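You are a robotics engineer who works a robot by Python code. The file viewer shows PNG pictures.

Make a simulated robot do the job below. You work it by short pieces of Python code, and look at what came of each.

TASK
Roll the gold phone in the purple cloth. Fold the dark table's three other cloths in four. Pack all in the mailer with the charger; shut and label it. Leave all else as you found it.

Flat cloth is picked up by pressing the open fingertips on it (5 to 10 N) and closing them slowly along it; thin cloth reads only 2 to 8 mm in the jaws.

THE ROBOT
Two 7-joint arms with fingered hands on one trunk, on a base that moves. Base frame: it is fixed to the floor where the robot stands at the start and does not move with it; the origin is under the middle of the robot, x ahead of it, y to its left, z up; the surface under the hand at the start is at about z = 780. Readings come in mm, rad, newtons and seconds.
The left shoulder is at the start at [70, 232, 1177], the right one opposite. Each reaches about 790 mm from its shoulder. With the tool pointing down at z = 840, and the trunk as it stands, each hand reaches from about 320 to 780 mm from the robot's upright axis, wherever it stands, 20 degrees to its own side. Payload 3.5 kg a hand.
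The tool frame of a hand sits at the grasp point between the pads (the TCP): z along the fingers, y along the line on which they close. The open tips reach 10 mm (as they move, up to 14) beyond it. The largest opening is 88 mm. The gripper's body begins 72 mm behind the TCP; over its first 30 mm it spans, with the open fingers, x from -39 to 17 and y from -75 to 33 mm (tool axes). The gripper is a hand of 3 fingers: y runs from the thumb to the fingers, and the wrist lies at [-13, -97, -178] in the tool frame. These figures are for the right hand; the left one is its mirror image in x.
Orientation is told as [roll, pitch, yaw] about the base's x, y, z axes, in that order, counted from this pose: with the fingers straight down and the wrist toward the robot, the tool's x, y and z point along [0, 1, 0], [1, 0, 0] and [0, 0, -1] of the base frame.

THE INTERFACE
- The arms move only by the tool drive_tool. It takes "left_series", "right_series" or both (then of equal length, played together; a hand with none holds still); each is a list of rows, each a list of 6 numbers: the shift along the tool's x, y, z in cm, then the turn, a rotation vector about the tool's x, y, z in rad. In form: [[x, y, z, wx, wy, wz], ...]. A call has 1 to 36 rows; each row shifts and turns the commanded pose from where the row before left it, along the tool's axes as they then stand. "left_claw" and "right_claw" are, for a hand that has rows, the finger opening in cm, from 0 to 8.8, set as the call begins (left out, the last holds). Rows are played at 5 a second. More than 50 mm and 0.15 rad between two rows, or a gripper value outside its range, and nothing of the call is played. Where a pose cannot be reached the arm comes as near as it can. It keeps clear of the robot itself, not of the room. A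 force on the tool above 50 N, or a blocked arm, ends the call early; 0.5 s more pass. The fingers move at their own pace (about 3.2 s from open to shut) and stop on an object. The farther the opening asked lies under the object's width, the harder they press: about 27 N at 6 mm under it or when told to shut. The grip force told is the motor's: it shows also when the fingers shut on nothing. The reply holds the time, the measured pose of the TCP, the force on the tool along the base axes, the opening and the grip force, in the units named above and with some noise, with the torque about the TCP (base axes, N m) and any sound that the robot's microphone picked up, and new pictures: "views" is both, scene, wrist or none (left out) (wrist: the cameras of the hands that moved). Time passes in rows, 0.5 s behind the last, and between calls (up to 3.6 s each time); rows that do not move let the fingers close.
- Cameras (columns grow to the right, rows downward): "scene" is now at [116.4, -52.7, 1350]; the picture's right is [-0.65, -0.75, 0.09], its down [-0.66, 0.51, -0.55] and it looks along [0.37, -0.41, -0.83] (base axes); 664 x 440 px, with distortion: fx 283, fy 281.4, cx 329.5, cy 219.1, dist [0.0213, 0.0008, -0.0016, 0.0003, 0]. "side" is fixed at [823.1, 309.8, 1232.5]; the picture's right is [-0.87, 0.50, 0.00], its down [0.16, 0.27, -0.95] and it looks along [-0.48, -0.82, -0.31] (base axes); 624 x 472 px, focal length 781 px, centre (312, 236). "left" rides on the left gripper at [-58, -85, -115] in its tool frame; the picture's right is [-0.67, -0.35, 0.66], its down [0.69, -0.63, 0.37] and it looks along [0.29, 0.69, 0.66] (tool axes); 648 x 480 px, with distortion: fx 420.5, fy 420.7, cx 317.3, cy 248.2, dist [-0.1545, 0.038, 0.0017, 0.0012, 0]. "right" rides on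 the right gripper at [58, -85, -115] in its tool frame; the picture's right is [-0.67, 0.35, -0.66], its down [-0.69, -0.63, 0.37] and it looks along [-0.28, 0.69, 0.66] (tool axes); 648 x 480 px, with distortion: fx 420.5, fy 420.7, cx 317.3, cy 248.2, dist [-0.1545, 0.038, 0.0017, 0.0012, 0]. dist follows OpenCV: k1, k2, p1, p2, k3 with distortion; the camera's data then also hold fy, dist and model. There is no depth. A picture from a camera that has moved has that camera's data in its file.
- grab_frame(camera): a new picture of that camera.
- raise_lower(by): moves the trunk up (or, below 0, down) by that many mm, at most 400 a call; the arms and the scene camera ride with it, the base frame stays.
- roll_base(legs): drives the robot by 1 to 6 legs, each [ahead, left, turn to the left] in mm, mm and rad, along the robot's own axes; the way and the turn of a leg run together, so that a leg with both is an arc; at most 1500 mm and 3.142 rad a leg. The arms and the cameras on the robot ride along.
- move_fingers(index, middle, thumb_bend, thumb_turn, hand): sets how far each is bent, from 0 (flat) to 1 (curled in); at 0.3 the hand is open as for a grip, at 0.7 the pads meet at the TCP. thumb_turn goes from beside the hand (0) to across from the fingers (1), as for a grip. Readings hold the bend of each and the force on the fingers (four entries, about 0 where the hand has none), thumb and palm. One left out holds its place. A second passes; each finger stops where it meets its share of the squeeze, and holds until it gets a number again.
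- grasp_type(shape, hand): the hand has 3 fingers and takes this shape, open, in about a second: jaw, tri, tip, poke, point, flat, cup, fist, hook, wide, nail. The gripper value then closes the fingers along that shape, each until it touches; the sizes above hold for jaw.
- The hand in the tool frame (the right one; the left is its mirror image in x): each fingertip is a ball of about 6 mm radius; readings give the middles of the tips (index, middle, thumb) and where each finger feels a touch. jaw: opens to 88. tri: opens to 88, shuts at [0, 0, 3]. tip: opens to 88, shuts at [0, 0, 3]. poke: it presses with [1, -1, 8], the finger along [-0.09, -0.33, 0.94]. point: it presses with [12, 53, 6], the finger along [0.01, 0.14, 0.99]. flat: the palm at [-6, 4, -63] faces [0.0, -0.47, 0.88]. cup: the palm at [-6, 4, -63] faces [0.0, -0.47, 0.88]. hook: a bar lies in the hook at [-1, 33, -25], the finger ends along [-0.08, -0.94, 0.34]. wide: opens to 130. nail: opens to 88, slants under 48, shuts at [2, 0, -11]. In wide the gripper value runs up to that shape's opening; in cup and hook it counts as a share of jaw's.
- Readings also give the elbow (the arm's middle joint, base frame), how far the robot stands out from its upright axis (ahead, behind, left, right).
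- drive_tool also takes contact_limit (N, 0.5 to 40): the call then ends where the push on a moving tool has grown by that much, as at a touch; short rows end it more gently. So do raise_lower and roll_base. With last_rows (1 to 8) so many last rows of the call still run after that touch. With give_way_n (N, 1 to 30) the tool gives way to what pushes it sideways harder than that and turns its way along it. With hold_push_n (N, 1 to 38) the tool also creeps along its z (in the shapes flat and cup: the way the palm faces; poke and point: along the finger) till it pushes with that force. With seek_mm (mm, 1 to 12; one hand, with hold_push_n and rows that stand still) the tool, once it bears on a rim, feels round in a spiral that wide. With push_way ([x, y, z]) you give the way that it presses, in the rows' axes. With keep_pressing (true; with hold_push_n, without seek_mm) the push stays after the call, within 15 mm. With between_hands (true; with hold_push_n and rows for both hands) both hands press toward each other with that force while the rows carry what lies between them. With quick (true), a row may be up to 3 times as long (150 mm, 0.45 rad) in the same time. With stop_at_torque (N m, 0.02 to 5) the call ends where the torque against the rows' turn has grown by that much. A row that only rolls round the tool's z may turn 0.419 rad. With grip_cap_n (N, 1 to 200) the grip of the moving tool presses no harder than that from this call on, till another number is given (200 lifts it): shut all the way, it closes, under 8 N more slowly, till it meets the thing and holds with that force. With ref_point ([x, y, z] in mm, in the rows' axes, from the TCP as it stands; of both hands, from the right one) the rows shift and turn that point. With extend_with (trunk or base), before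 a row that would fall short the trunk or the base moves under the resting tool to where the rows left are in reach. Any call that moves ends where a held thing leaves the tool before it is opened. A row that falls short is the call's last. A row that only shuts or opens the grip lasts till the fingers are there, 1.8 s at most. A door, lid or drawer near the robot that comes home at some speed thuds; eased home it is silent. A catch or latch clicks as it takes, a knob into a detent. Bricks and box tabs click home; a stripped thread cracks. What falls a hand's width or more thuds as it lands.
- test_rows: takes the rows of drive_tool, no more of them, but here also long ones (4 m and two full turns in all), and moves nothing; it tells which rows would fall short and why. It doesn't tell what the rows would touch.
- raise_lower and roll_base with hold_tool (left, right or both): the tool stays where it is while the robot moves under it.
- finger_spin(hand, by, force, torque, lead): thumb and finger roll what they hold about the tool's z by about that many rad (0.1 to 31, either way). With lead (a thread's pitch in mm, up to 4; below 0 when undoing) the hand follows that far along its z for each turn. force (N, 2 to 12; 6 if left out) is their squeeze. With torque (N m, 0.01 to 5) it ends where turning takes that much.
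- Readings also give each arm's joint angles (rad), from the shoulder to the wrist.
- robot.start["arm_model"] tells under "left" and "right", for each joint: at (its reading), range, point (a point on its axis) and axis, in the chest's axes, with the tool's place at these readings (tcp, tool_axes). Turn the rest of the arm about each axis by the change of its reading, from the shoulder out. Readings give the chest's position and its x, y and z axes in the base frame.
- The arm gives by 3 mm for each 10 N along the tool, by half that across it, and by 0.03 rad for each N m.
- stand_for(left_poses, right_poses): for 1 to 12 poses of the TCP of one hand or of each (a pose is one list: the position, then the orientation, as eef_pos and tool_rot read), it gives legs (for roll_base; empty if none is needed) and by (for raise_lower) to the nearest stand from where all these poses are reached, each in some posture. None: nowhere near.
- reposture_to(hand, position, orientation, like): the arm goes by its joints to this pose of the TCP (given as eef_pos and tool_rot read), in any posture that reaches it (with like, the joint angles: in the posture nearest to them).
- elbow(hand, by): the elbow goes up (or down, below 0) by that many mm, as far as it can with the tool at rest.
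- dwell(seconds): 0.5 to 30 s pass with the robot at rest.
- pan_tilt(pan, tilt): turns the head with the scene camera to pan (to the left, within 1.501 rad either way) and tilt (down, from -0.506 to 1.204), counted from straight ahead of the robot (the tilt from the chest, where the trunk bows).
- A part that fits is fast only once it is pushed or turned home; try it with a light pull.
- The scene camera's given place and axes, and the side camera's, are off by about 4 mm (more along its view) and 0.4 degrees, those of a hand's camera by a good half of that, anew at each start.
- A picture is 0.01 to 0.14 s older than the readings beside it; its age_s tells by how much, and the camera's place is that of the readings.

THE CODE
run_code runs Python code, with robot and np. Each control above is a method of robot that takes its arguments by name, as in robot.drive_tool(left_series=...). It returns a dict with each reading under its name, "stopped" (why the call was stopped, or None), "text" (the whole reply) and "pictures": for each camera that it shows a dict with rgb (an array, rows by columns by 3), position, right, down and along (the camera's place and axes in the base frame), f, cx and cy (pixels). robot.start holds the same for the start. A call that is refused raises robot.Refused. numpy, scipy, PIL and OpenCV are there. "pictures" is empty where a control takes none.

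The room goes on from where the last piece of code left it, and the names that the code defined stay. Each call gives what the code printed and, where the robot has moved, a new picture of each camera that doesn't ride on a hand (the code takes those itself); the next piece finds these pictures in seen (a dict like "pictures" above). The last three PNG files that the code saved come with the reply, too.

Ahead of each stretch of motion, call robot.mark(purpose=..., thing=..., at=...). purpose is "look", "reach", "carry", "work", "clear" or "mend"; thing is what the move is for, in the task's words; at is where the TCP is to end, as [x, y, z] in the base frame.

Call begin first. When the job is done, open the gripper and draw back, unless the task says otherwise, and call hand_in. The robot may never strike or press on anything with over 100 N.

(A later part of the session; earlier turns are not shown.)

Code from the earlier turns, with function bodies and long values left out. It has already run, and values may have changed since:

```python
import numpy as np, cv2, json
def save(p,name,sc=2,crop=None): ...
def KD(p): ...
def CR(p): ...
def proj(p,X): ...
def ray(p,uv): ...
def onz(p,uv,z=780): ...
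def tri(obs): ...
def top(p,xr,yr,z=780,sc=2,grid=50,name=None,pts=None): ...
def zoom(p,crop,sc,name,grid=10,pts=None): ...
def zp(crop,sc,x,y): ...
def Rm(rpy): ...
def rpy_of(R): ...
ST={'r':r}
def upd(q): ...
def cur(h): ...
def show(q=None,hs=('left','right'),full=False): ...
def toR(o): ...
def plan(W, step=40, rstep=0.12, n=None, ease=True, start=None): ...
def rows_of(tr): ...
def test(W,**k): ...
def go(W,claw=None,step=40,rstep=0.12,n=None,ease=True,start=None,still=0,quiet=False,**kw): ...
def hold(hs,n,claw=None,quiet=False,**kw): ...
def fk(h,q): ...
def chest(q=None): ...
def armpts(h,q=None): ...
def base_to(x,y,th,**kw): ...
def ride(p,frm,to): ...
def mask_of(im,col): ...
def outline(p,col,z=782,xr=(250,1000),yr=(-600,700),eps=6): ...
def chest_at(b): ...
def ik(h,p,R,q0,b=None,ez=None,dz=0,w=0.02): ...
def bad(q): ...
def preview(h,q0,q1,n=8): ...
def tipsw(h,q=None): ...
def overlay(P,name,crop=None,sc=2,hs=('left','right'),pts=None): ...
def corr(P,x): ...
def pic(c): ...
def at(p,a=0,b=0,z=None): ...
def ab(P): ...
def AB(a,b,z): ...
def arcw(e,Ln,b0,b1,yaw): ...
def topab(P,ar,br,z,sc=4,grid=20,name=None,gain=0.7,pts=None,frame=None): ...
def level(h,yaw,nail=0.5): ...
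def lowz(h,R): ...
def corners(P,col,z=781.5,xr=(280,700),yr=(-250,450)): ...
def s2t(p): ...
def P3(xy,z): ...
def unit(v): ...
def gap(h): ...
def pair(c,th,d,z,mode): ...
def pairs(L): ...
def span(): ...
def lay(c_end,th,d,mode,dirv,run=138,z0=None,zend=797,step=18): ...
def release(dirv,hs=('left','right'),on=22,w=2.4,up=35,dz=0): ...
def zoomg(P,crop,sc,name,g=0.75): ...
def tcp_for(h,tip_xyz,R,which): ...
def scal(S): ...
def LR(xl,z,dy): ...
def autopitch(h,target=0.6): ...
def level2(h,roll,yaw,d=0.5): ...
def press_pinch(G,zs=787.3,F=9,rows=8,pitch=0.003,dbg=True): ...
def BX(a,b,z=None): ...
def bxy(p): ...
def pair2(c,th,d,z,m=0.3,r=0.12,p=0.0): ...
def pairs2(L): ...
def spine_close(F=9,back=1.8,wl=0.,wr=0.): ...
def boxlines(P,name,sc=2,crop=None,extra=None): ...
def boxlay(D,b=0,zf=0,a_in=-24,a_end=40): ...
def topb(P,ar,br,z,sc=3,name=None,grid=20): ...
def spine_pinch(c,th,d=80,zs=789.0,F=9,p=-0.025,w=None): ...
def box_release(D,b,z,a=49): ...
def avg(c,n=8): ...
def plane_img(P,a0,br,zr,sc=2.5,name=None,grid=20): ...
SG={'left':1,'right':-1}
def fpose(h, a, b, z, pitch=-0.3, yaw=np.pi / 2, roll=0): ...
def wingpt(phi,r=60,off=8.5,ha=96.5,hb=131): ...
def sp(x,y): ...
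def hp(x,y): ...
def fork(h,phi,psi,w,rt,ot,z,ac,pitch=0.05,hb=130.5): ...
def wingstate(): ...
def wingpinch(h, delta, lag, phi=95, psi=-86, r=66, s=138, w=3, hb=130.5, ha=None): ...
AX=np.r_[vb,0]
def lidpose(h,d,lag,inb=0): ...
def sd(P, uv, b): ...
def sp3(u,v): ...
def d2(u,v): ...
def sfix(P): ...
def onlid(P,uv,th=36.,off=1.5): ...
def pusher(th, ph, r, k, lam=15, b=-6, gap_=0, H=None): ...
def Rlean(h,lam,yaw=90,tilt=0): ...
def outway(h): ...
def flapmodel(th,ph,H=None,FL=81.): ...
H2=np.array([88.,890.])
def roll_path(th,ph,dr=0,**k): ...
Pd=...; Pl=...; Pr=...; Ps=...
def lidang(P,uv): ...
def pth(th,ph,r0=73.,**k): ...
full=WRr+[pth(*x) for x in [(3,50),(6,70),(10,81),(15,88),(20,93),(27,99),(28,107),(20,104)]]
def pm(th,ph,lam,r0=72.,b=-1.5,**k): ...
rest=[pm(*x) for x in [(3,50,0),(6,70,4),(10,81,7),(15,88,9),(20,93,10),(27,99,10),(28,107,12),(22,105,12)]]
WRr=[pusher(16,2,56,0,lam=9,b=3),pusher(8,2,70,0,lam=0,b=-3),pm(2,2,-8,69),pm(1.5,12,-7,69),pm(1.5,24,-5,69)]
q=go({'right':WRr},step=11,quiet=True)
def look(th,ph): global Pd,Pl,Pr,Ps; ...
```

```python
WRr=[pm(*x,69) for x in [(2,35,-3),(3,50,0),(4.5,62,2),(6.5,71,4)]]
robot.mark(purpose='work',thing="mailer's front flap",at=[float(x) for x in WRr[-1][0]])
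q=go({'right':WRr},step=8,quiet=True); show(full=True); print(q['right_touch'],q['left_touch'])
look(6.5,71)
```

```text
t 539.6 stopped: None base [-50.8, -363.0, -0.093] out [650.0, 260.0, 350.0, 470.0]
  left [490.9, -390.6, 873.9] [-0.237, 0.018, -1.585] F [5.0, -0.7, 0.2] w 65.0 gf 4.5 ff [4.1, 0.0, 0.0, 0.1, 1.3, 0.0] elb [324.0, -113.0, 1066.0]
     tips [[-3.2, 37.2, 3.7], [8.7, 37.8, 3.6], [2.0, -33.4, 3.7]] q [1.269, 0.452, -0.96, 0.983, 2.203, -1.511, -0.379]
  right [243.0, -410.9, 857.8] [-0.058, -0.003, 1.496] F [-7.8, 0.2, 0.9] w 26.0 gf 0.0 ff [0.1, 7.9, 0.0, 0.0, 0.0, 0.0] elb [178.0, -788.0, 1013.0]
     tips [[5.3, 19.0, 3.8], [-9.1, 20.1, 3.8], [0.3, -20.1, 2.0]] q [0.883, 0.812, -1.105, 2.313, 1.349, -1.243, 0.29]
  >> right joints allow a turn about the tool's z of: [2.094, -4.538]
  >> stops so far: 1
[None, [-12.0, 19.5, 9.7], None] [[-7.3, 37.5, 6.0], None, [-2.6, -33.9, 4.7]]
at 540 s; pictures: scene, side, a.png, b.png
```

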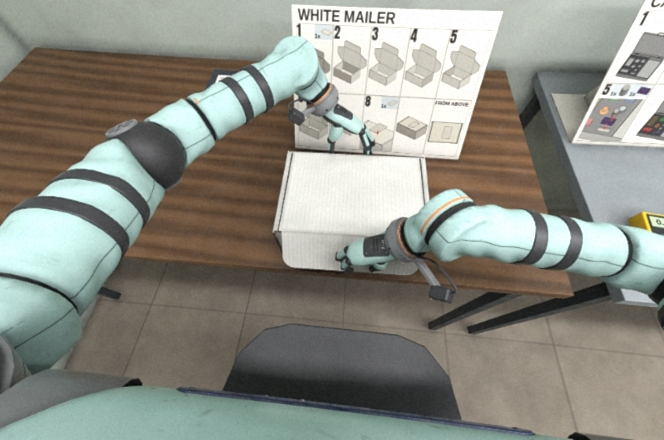

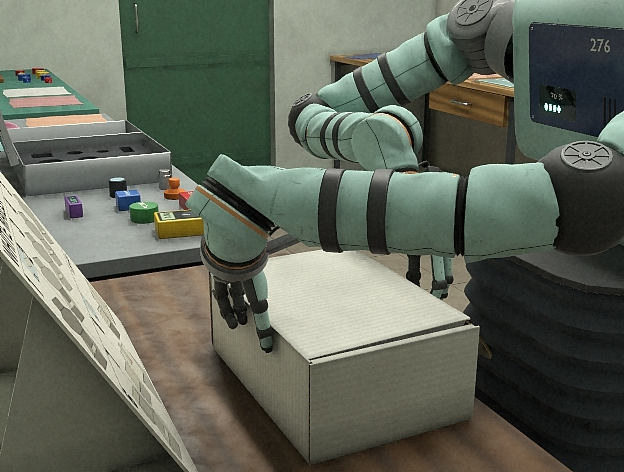

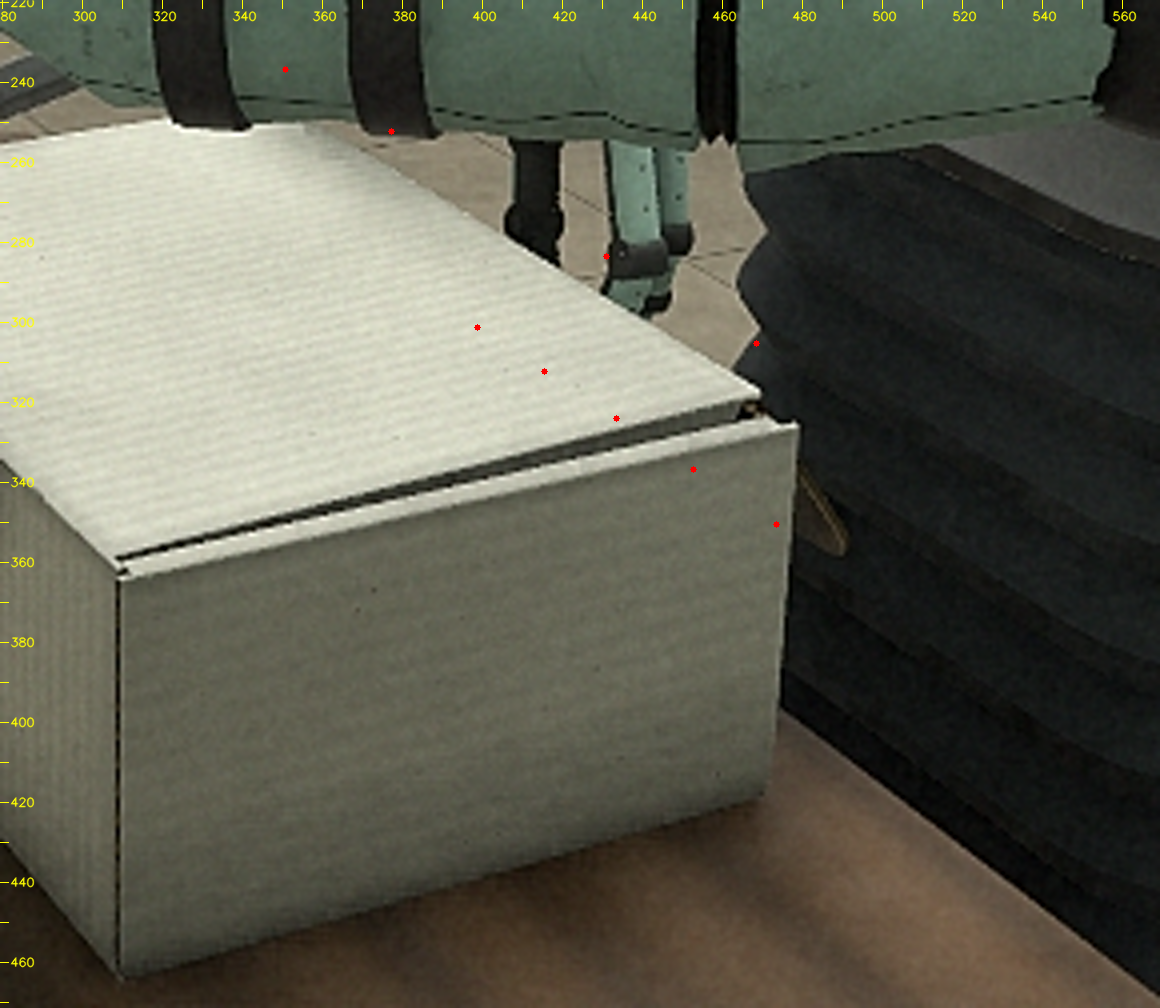

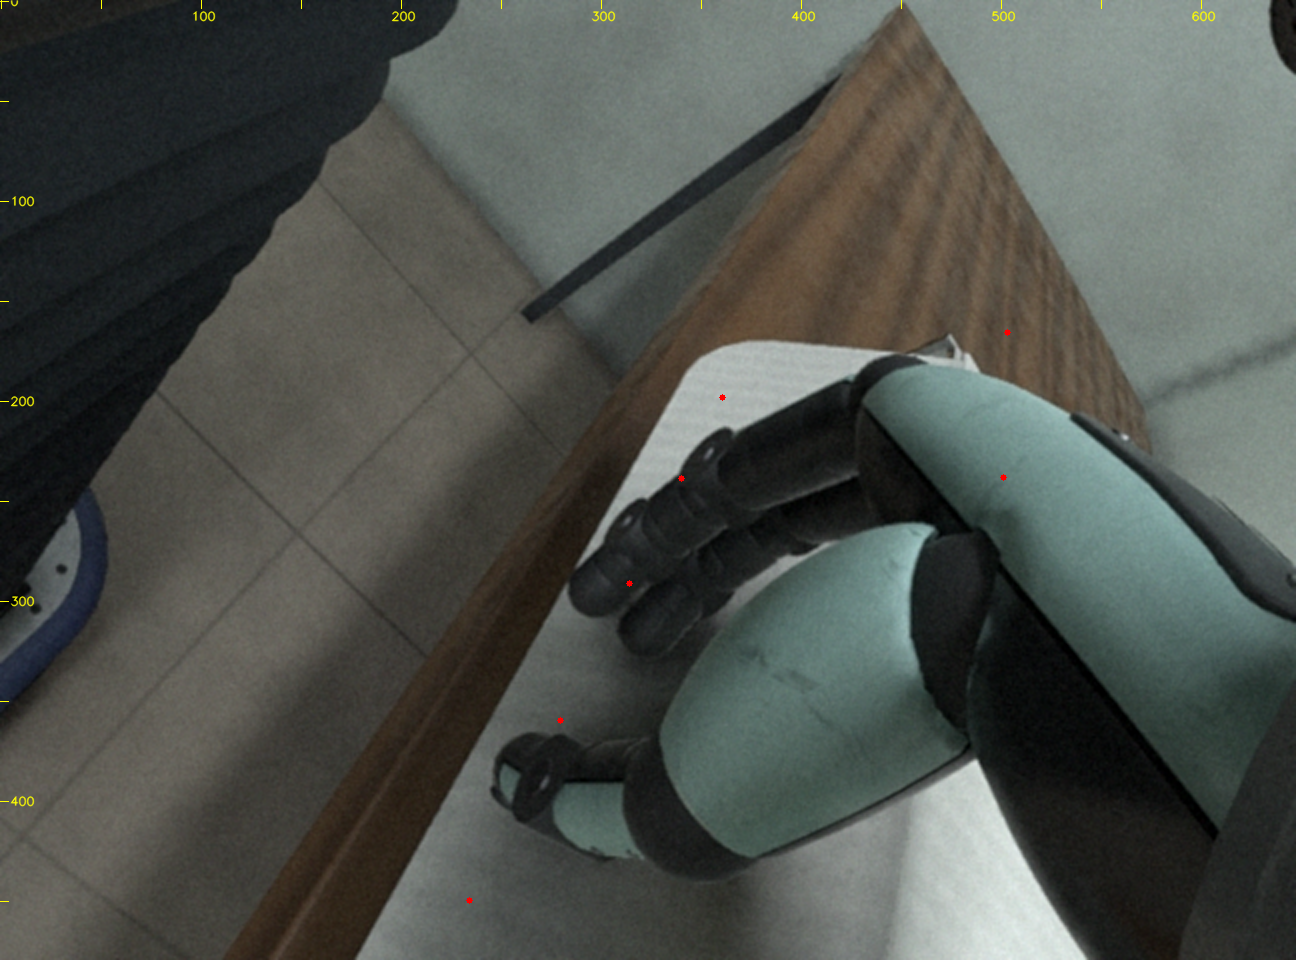

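```python
PdF=sfix(avg('side',8)); Pl=avg('left',3); Pr=avg('right',3)
zoomg(PdF,(440,295,510,370),14,'a.png',g=0.6)
save(Pl,'l.png',1.5)
print(sd(PdF,(309,362),143),sd(PdF,(478.5,325.5),143),sd(PdF,(469,318),131.5),sd(PdF,(480,337),131),sd(PdF,(488,351),131))
for h in SG:
    T=tipsw(h); print(h,[(bxy(t_),t_[2].round(1)) for t_ in T])
```

```text
(np.float64(92.8), np.float64(893.8)) (np.float64(-103.8), np.float64(892.8)) (np.float64(-99.8), np.float64(897.5)) (np.float64(-116.6), np.float64(871.9)) (np.float64(-128.9), np.float64(852.7))
left [(array([ 99.3, -18.8]), np.float64(870.4)), (array([110.9, -18.6]), np.float64(867.7)), (array([99.9, 52. ]), np.float64(870.4))]
right [(array([-149.8,   -1.7]), np.float64(853.8)), (array([-135.4,   -0.6]), np.float64(854.6)), (array([-144.8,  -40.8]), np.float64(855.7))]
at 540 s; pictures: a.png, l.png
```

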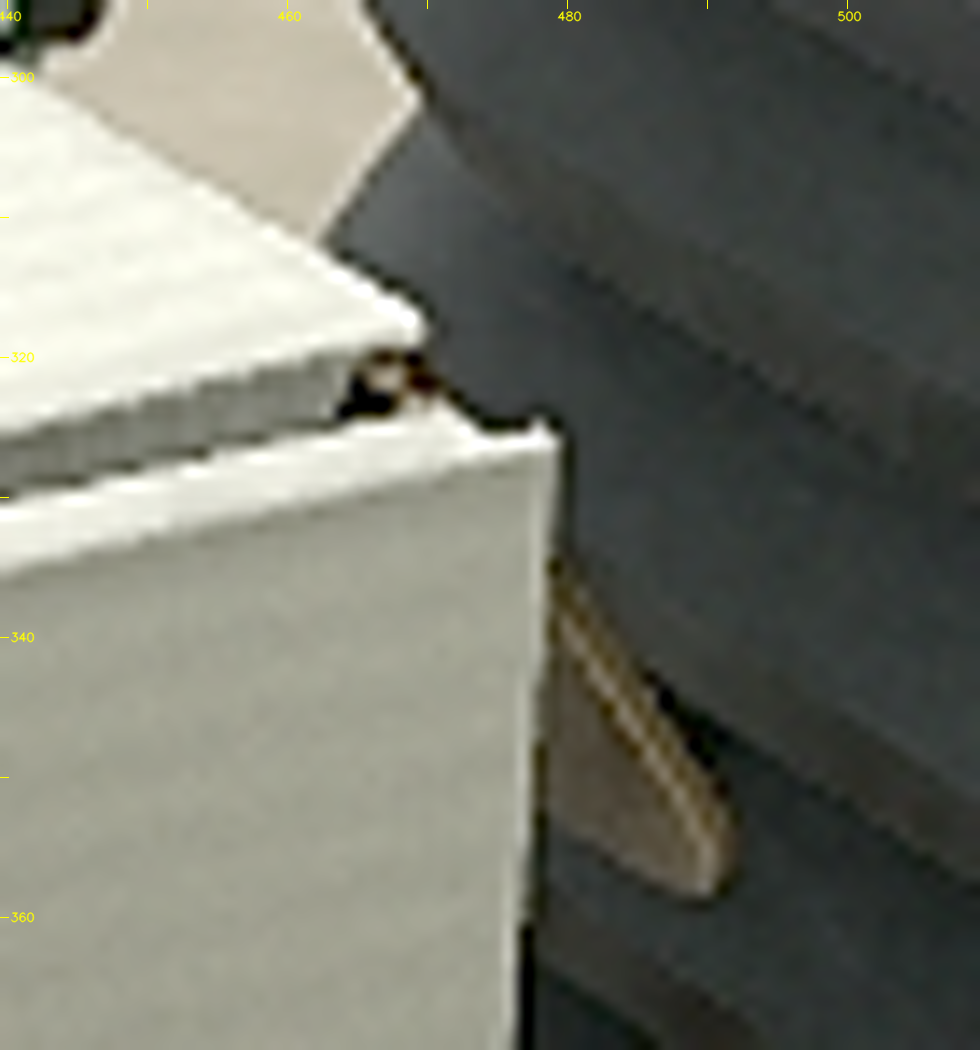

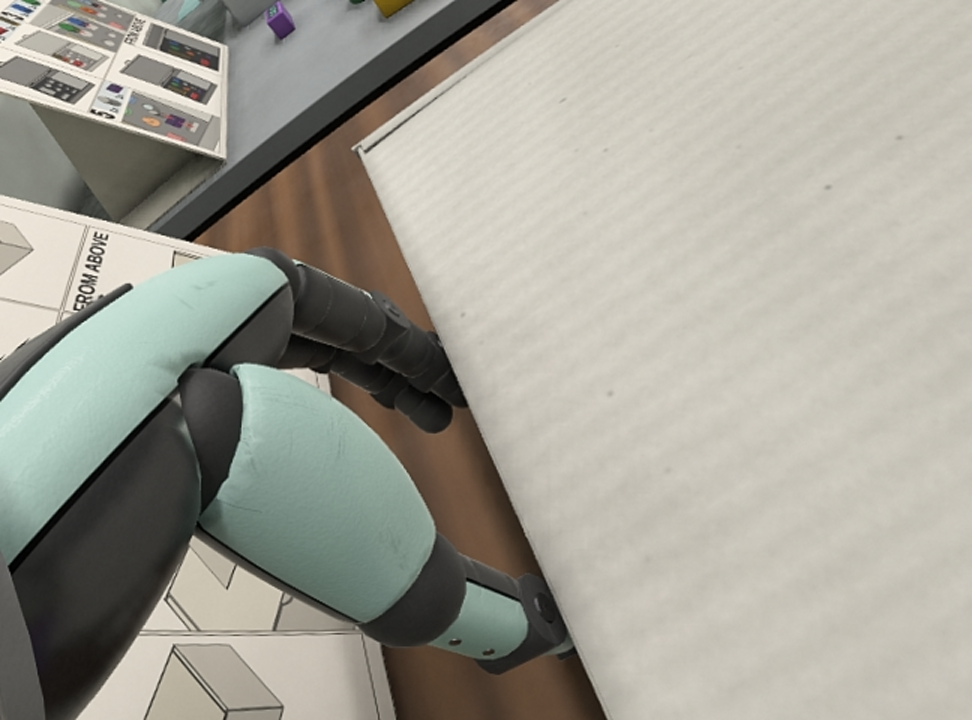

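```python
H2=np.array([91.5,890.5]); LL=191.
TIPS_SHUT=np.array([[5.3,19.0,3.8],[-9.1,20.1,3.8],[0.3,-20.1,2.0]])
def pp(th,ps,r,lam,g=-0.6): return pusher(th,th-ps,r,1,lam=lam,b=-7,gap_=g)
print(bxy(pp(2,-57.4,54,3.3)[0]),pp(2,-57.4,54,3.3)[0][2],bxy(cur('right')[0]),cur('right')[0][2])
WRr=[pp(3,-65,53,5),pp(4.5,-71,52.3,6.5),pp(7,-74.5,52,8),pp(10,-75.5,51.8,9)]
for p,R in WRr: print(bxy(p),p[2].round(1))
robot.mark(purpose='work',thing="mailer's front flap",at=[float(x) for x in WRr[-1][0]])
q=go({'right':WRr},step=4.5,quiet=True,contact_limit=12); show(full=True); print(q['right_touch'],q['left_touch'])
look(10,85.5)
```

```text
[-143.6  -21.1] 858.6607591061403 [-144.7  -20.7] 857.8
[-137.3  -21.1] 858.4
[-131.9  -21.1] 861.0
[-128.2  -21.1] 868.0
[-125.8  -21.1] 877.6
t 541.9 stopped: None base [-50.8, -363.0, -0.093] out [650.0, 260.0, 360.0, 470.0]
  left [491.7, -390.4, 874.0] [-0.237, 0.018, -1.583] F [9.6, 0.4, 0.6] w 69.8 gf 0.8 ff [7.3, 0.0, 0.0, 0.0, 2.4, 0.1] elb [324.0, -112.0, 1066.0]
     tips [[-1.3, 39.2, 4.9], [9.1, 39.4, 4.2], [3.4, -38.7, 3.2]] q [1.267, 0.456, -0.958, 0.988, 2.199, -1.508, -0.375]
  right [261.8, -412.4, 877.9] [-0.164, 0.0, 1.494] F [-9.0, 1.3, 0.9] w 26.2 gf 0.1 ff [0.0, 9.0, 0.0, 0.1, 0.1, 0.1] elb [186.0, -788.0, 1024.0]
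     tips [[5.3, 19.0, 3.8], [-9.9, 18.4, 2.9], [0.3, -20.1, 2.0]] q [0.925, 0.822, -1.08, 2.346, 1.304, -1.279, 0.321]
  >> right joints allow a turn about the tool's z of: [2.094, -4.538]
  >> stops so far: 1
[None, [-13.2, 16.9, 8.4], None] [[-4.6, 39.8, 5.7], None, [-1.4, -39.2, 4.8]]
at 542 s; pictures: scene, side, a.png, b.png
```

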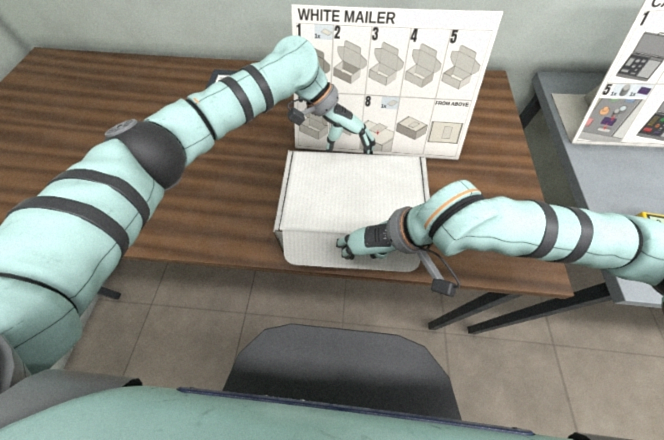

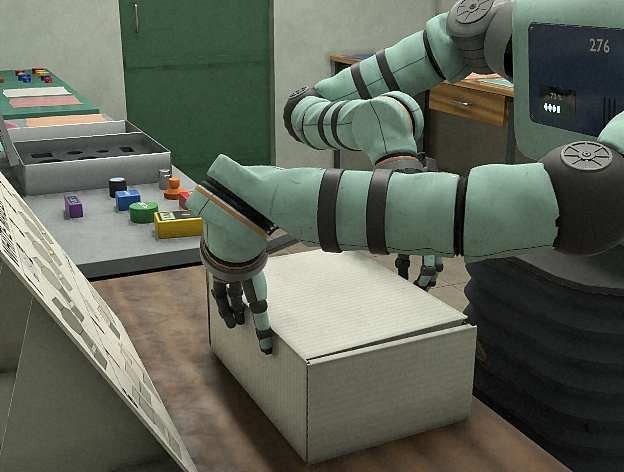

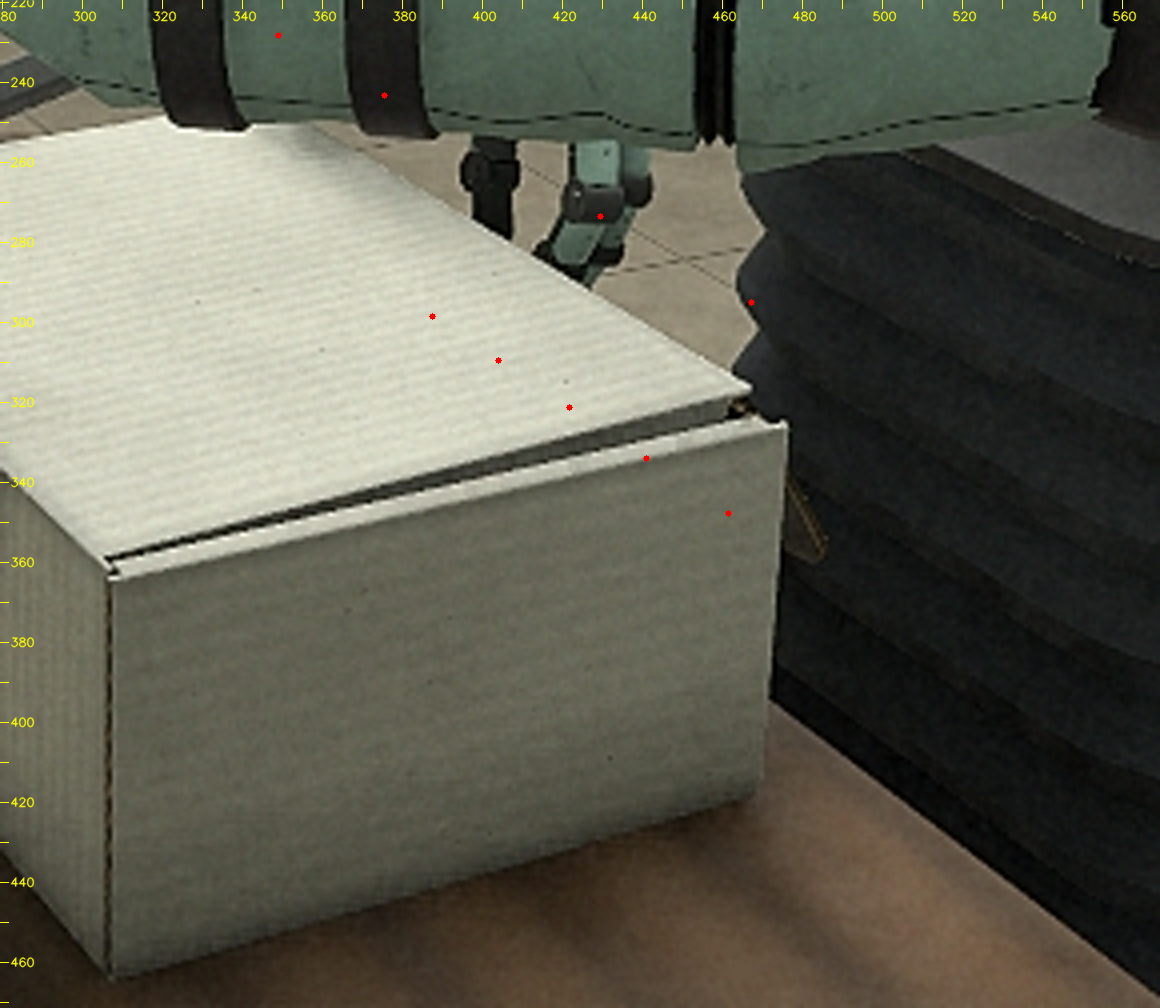

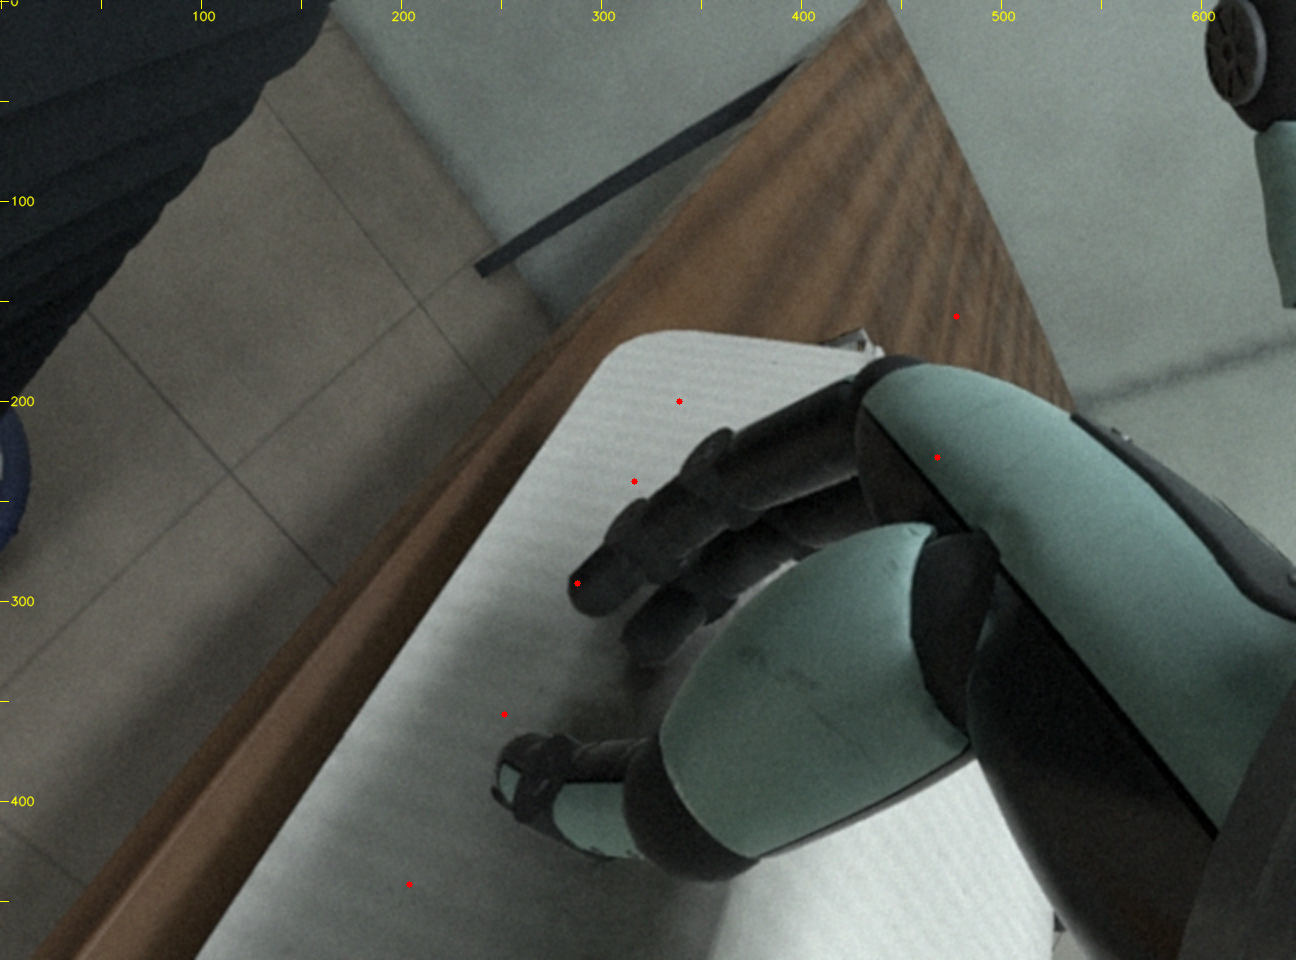

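```python
def ball(a,z,lam,b=-1.5,k=1):
    R=Rlean('right',lam); return (BX(a,b,z)-R@TIPS_SHUT[k],R)
T=tipsw('right'); print(bxy(T[1]),T[1][2])
WRr=[ball(-126,882,8),ball(-136,905,5),ball(-144,940,2),ball(-148,974,0)]
t=test({'right':WRr},step=10)
robot.mark(purpose='mend',thing="mailer's front flap",at=[float(x) for x in WRr[-1][0]])
q=go({'right':WRr},step=10,quiet=True); show(full=True); print(q['right_touch'],q['left_touch'])
H2=np.array([89.,890.5])
look(25,35)
```

```text
[-115.6   -2.4] 876.655243591788
13 rows: every row is in reach
right fingertips at the last pose, as now bent (base frame): [[230.0, -392.0, 973.0], [245.0, -393.0, 974.0], [232.0, -431.0, 975.0]]
t 545.0 stopped: None base [-50.8, -363.0, -0.093] out [650.0, 260.0, 360.0, 470.0]
  left [489.7, -390.7, 873.4] [-0.239, 0.017, -1.59] F [0.8, 0.3, 2.1] w 69.6 gf 0.8 ff [0.9, 0.0, 0.0, 0.0, 0.3, 0.0] elb [323.0, -112.0, 1065.0]
     tips [[-3.6, 38.9, 4.2], [8.6, 41.3, 4.0], [1.1, -39.5, 3.3]] q [1.267, 0.457, -0.96, 0.995, 2.203, -1.511, -0.374]
  right [233.2, -411.3, 976.7] [-0.009, 0.003, 1.492] F [-0.3, 0.1, -0.3] w 26.4 gf 0.1 ff [0.0, 0.0, 0.0, 0.1, 0.0, 0.1] elb [222.0, -789.0, 1102.0]
     tips [[5.3, 19.0, 3.8], [-9.9, 18.4, 2.9], [0.3, -20.1, 2.0]] q [1.201, 0.897, -0.97, 2.442, 1.749, -1.347, 0.532]
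  >> right joints allow a turn about the tool's z of: [0.175, -1.745]
  >> stops so far: 1
Traceback (most recent call last):
  File "code186", line 7, in <module>
    q=go({'right':WRr},step=10,quiet=True); show(full=True); print(q['right_touch'],q['left_touch'])
                                                                   ~^^^^^^^^^^^^^^^
KeyError: 'right_touch'
at 545 s; pictures: scene, side
```

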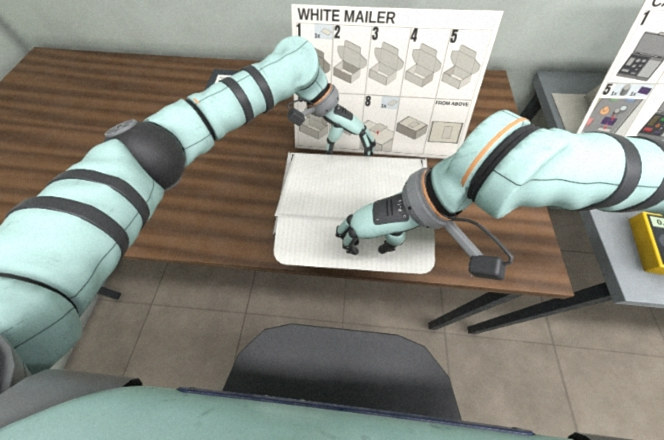

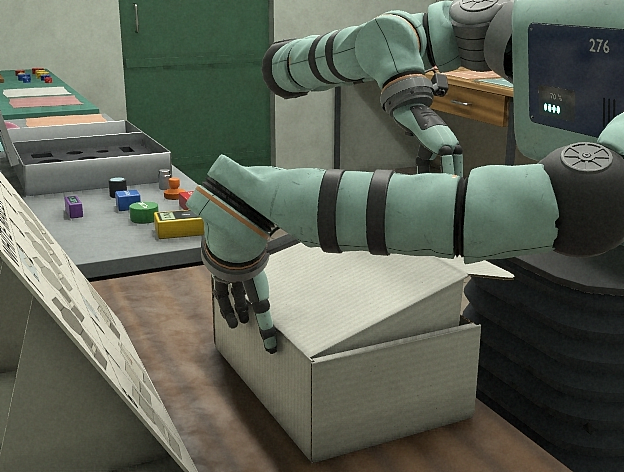

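```python
PdF=sfix(avg('side',8)); Pr=avg('right',3); Pl=avg('left',3)
zoomg(PdF,(440,245,530,335),12,'a.png',g=0.7)
zoom(Pr,(0,0,648,480),2,'b.png',grid=50)
save(Pl,'l.png',1.5)
```

```text
at 545 s; pictures: a.png, b.png, l.png
```

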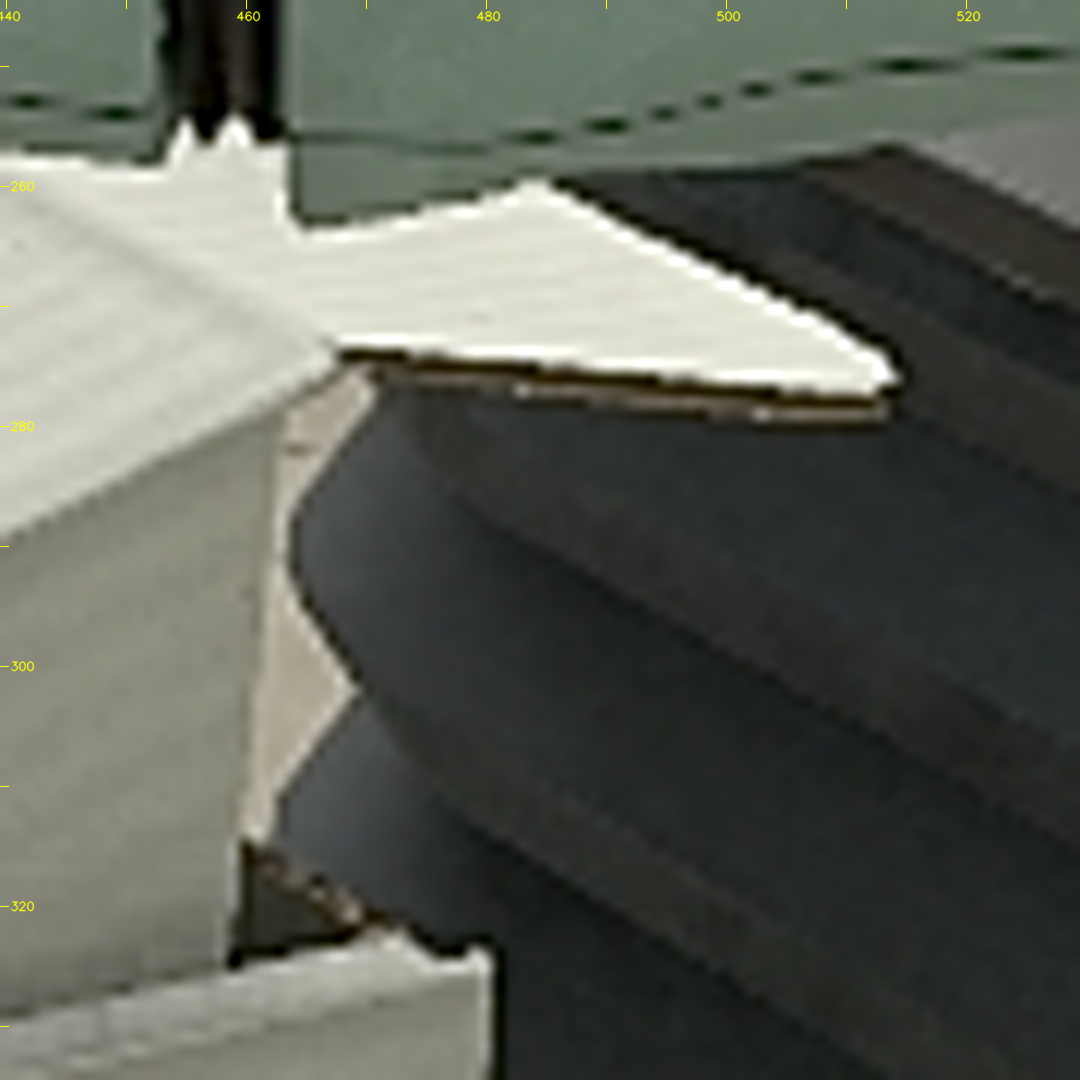

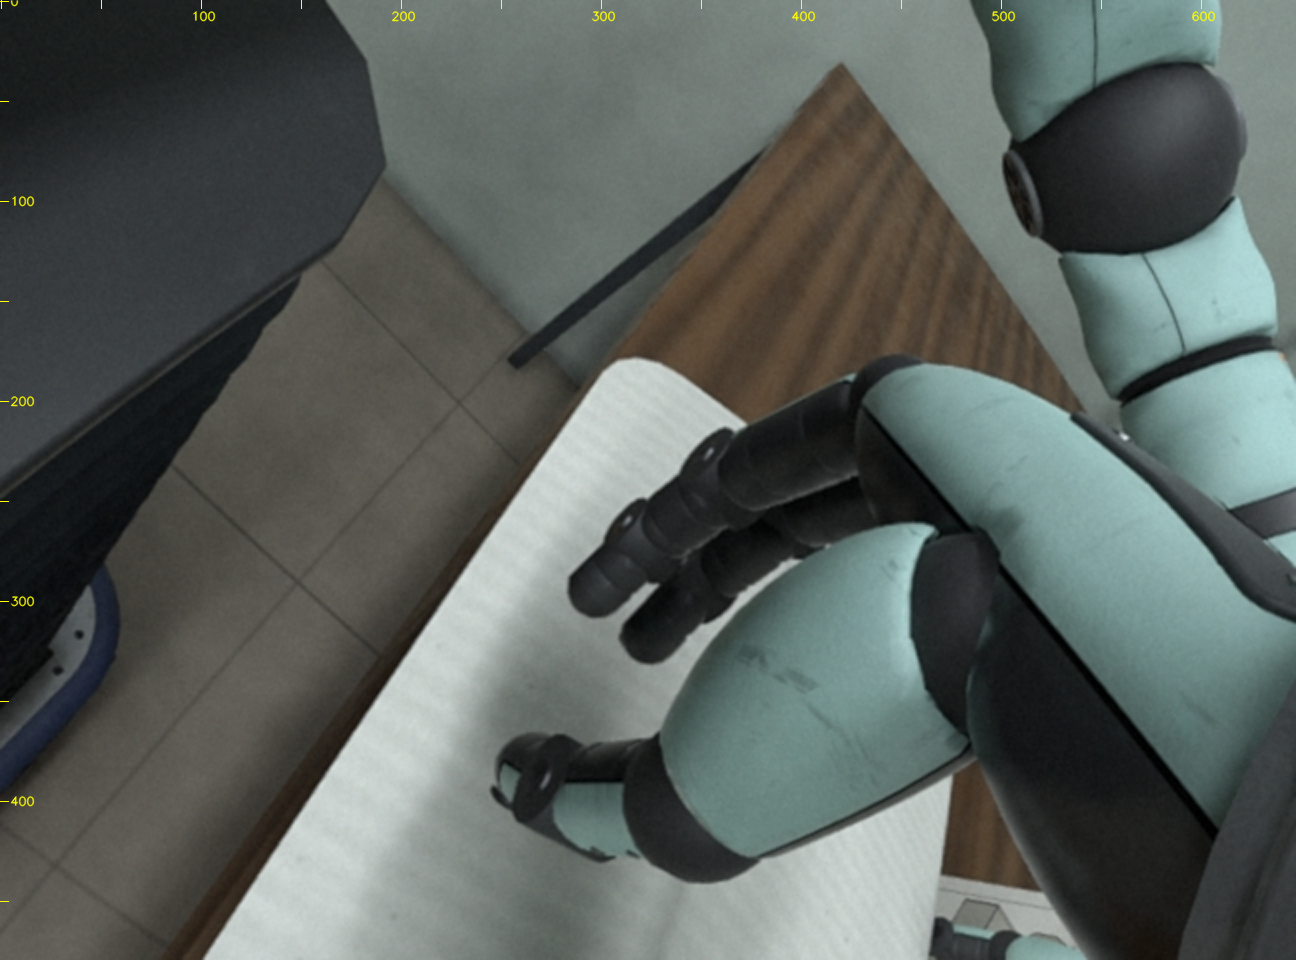

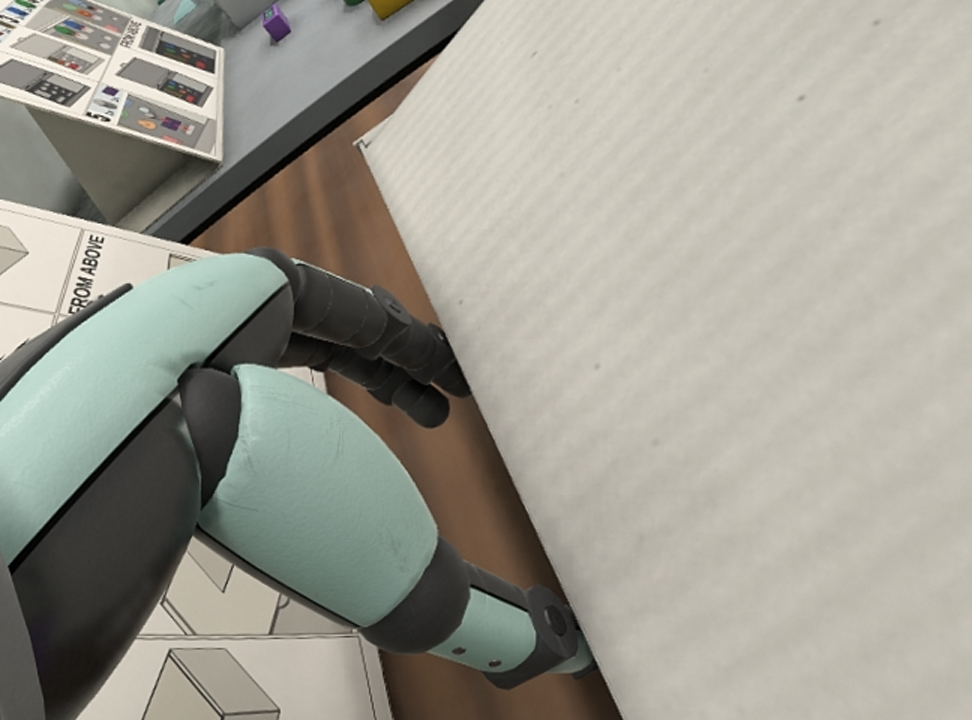

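```python
c=np.array(sd(PdF,(468,275),130.5)); e=np.array(sd(PdF,(500,277.7),130.5)); print(c,e,'psi',np.degrees(np.arctan2(e[1]-c[1],c[0]-e[0])),'theta',np.degrees(np.arctan2(c[1]-890.5,89-c[0])), sd(PdF,(480.5,325),143))
# tip edge = intersection of the two viewing planes (side camera, right camera)
def vplane(P,uv1,uv2):
    d=ray(P,[uv1,uv2]); n=np.cross(d[0],d[1]); n/=np.linalg.norm(n); return n,n@P['position']
n1,d1=vplane(PdF,(486,260),(509,272)); n2,d2_=vplane(Pr,(290,195),(102,478))
for b in (-40,0,40,100):
    X=np.linalg.solve(np.array([n1,n2,AX]),[d1,d2_,BX(0,b,0)@AX]); print(b,bxy(X),X[2].round(1))
```

```text
[-95.4 946.4] [-137.6  936.4] psi -13.331297414376232 theta 16.86443516723118 (np.float64(-106.3), np.float64(892.9))
-40 [-172.8  -40. ] 931.3
0 [-173.1   -0. ] 930.1
40 [-173.5   40. ] 929.0
100 [-174.1  100. ] 927.3
at 545 s; pictures: none, as the robot has not moved
```

```python
H2=np.array([89.5,890.5]); LL=191.; FLP=80.5
TP=np.array([[5.0,26.5,3.5],[-9.0,26.5,3.0],[0.0,-26.5,2.2]])
def hand(k,a,z,lam,yaw,tilt,bm=-1.5):
    R=Rlean('right',lam,yaw,tilt); off=R@(TP[k]-TP[1]); b=bm+off@AX
    return (BX(a,b,z)-R@TP[k],R)
def tips_of(pose): return [tuple(np.r_[bxy(pose[0]+pose[1]@t_),(pose[0]+pose[1]@t_)[2].round(1)]) for t_ in TP]
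for th,ph in [(17,30),(21,45),(25,60),(28,75),(30,90),(31,100),(31,108),(24,108)]:
    C,Tp=flapmodel(th,ph,FL=FLP); print(th,ph,C.round(1),Tp.round(1))
Wa=[hand(2,-183,955,2,98,20),hand(2,-188,924,2,98,28)]
Wb=[hand(2,-160,920,4,98,28),hand(2,-130,915,5,97,28),hand(2,-108,908,5,96,28),hand(1,-96,932,5,78,28),hand(1,-103,902,5,76,28)]
for p in Wa+Wb: print(np.array(tips_of(p)).tolist())
t=test({'right':Wa+Wb},step=14)
q0=ST['r']['right_joint angles']
for p,R in Wa+Wb:
    o=ik('right',p,R,q0); q0=o['q']; print(o)
```

```text
17 30 [-93.2 946.3] [-171.6  928.2]
21 45 [-88.8 958.9] [-162.4  926.2]
25 60 [-83.6 971.2] [-149.5  925. ]
28 75 [-79.1 980.2] [-134.   921.3]
30 90 [-75.9 986. ] [-116.2  916.3]
31 100 [-74.2 988.9] [-103.1  913.7]
31 108 [-74.2 988.9] [-92.3 910.4]
24 108 [-85.  968.2] [-93.4 888.1]
[[-195.9, -3.2, 971.1], [-182.1, -1.5, 972.7], [-183.0, -52.3, 955.0]]
[[-201.1, -3.0, 946.7], [-187.3, -1.5, 948.6], [-188.0, -49.3, 924.0]]
[[-173.9, -3.0, 942.2], [-160.2, -1.5, 944.6], [-160.0, -49.3, 920.0]]
[[-143.4, -2.8, 937.2], [-129.7, -1.5, 939.6], [-130.0, -49.3, 915.0]]
[[-120.5, -2.6, 930.3], [-106.7, -1.5, 932.7], [-108.0, -49.2, 908.0]]
[[-109.7, 1.3, 931.7], [-96.0, -1.5, 932.0], [-113.8, -46.0, 907.6]]
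[[-116.6, 1.7, 902.0], [-103.0, -1.5, 902.0], [-122.5, -45.4, 877.8]]
20 rows: every row is in reach
right fingertips at the last pose, as now bent (base frame): [[271.0, -397.0, 898.0], [285.0, -402.0, 898.0], [265.0, -432.0, 881.0]]
{'q': array([ 0.34,  0.22, -0.25,  2.51,  2.03, -2.21,  0.25]), 'err': 0.0, 'rerr': 0.0, 'elb': array([  67., -661.,  872.]), 'wr': array([ 210., -566., 1102.]), 'mg': np.float64(0.0), 'j': 4}
{'q': array([ 0.12,  0.09, -0.18,  2.46,  2.02, -2.21, -0.04]), 'err': 0.0, 'rerr': 0.0, 'elb': array([  -0., -623.,  855.]), 'wr': array([ 204., -581., 1052.]), 'mg': np.float64(0.05), 'j': 4}
{'q': array([ 0.17,  0.07, -0.15,  2.38,  2.02, -2.22, -0.1 ]), 'err': 0.0, 'rerr': 0.0, 'elb': array([  17., -618.,  856.]), 'wr': array([ 228., -583., 1048.]), 'mg': np.float64(0.13), 'j': 4}
{'q': array([ 0.23,  0.04, -0.11,  2.29,  2.  , -2.22, -0.15]), 'err': 0.0, 'rerr': 0.0, 'elb': array([  36., -612.,  858.]), 'wr': array([ 254., -586., 1043.]), 'mg': np.float64(0.23), 'j': 4}
{'q': array([ 0.27,  0.02, -0.08,  2.2 ,  1.98, -2.22, -0.19]), 'err': 0.0, 'rerr': 0.0, 'elb': array([  48., -607.,  861.]), 'wr': array([ 275., -588., 1036.]), 'mg': np.float64(0.31), 'j': 4}
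{'q': array([ 0.17, -0.09, -0.06,  2.29,  1.75, -2.15, -0.05]), 'err': 0.0, 'rerr': 0.0, 'elb': array([  20., -573.,  857.]), 'wr': array([ 248., -585., 1032.]), 'mg': np.float64(0.22), 'j': 4}
{'q': array([ 0.07, -0.15, -0.06,  2.27,  1.68, -2.12, -0.18]), 'err': 0.0, 'rerr': 0.0, 'elb': array([ -10., -554.,  857.]), 'wr': array([ 236., -583., 1002.]), 'mg': np.float64(0.25), 'j': 2}
at 545 s; pictures: scene, side
```

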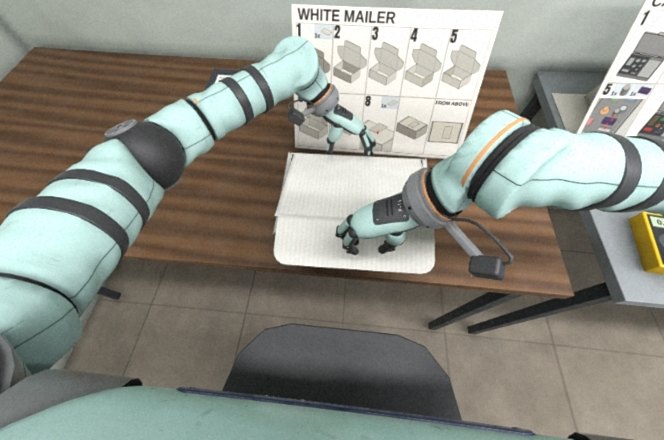

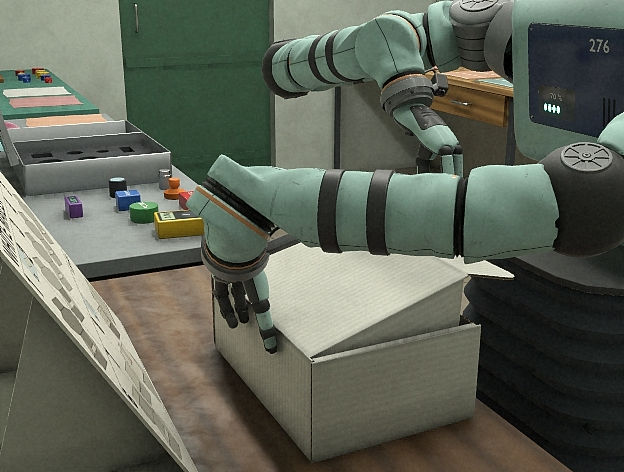

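```python
BM=40.
Wa=[hand(2,-178,957,3,95,18,BM-15),hand(2,-187,938,6,94,26,BM-3),hand(2,-186,923,8,94,28,BM)]
Wb=[hand(2,-160,920,11,93,28,BM),hand(2,-130,915,12,93,28,BM),hand(2,-108,908,12,93,28,BM),hand(1,-96,932,10,78,28,BM),hand(1,-103,902,10,76,28,BM)]
for p in Wa+Wb: print(np.array(tips_of(p)).tolist())
t=test({'right':Wa+Wb},step=14)
if 'every row' in t['text']:
    robot.mark(purpose='reach',thing="mailer's front flap",at=[float(x) for x in Wa[-1][0]])
    q=go({'right':Wa},step=14,claw={'right':4.0},quiet=True); show(full=True)
    T=tipsw('right'); print([(bxy(t_),t_[2].round(1)) for t_ in T])
    PdF=sfix(avg('side',4)); Pr=avg('right',3)
    zoom(Pr,(100,150,460,480),3,'b.png',grid=50,pts=[BX(-173.3,b,929.5) for b in (-40,-8,20,60)]+list(T))
    zoom(PdF,(380,150,560,340),5,'a.png',pts=T)
```

```text
[[-188.4, 24.0, 971.4], [-174.5, 25.0, 973.0], [-178.0, -26.2, 957.0]]
[[-197.9, 36.3, 958.8], [-184.1, 37.0, 961.2], [-187.0, -11.4, 938.0]]
[[-197.9, 39.4, 945.1], [-184.2, 40.0, 947.9], [-186.0, -7.6, 923.0]]
[[-172.1, 39.6, 941.7], [-158.5, 40.0, 945.1], [-160.0, -7.5, 920.0]]
[[-142.5, 39.6, 936.4], [-129.0, 40.0, 940.1], [-130.0, -7.5, 915.0]]
[[-120.5, 39.6, 929.4], [-107.0, 40.0, 933.1], [-108.0, -7.5, 908.0]]
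[[-109.6, 42.8, 930.5], [-96.0, 40.0, 932.0], [-111.6, -4.5, 906.2]]
[[-116.6, 43.2, 900.8], [-103.0, 40.0, 902.0], [-120.3, -3.9, 876.2]]
19 rows: every row is in reach
right fingertips at the last pose, as now bent (base frame): [[274.0, -355.0, 897.0], [289.0, -360.0, 898.0], [270.0, -391.0, 880.0]]
t 546.9 stopped: None base [-50.8, -363.0, -0.093] out [650.0, 260.0, 350.0, 360.0]
  left [489.4, -390.5, 873.4] [-0.239, 0.017, -1.59] F [0.7, 0.2, 2.2] w 70.2 gf 1.5 ff [0.4, 0.1, 0.0, 0.0, 0.3, 0.1] elb [323.0, -113.0, 1066.0]
     tips [[-5.6, 39.7, 3.7], [8.6, 41.3, 4.0], [0.1, -40.1, 3.2]] q [1.265, 0.452, -0.96, 0.984, 2.204, -1.513, -0.38]
  right [200.6, -371.7, 937.0] [-0.185, -0.473, 1.637] F [0.9, -0.6, 1.7] w 39.2 gf 0.1 ff [0.0, 0.1, 0.0, 0.0, 0.1, 0.1] elb [11.0, -658.0, 861.0]
     tips [[5.1, 26.5, 3.9], [-9.6, 25.6, 2.9], [0.0, -27.2, 2.6]] q [0.168, 0.223, -0.435, 2.487, 1.614, -1.777, -0.166]
  >> right joints allow a turn about the tool's z of: [0.0, -3.84]
  >> stops so far: 1
[(array([-197.9,   40. ]), np.float64(944.8)), (array([-183.4,   39.5]), np.float64(947.7)), (array([-186.2,   -7.7]), np.float64(922.3))]
at 547 s; pictures: scene, side, b.png, a.png
```

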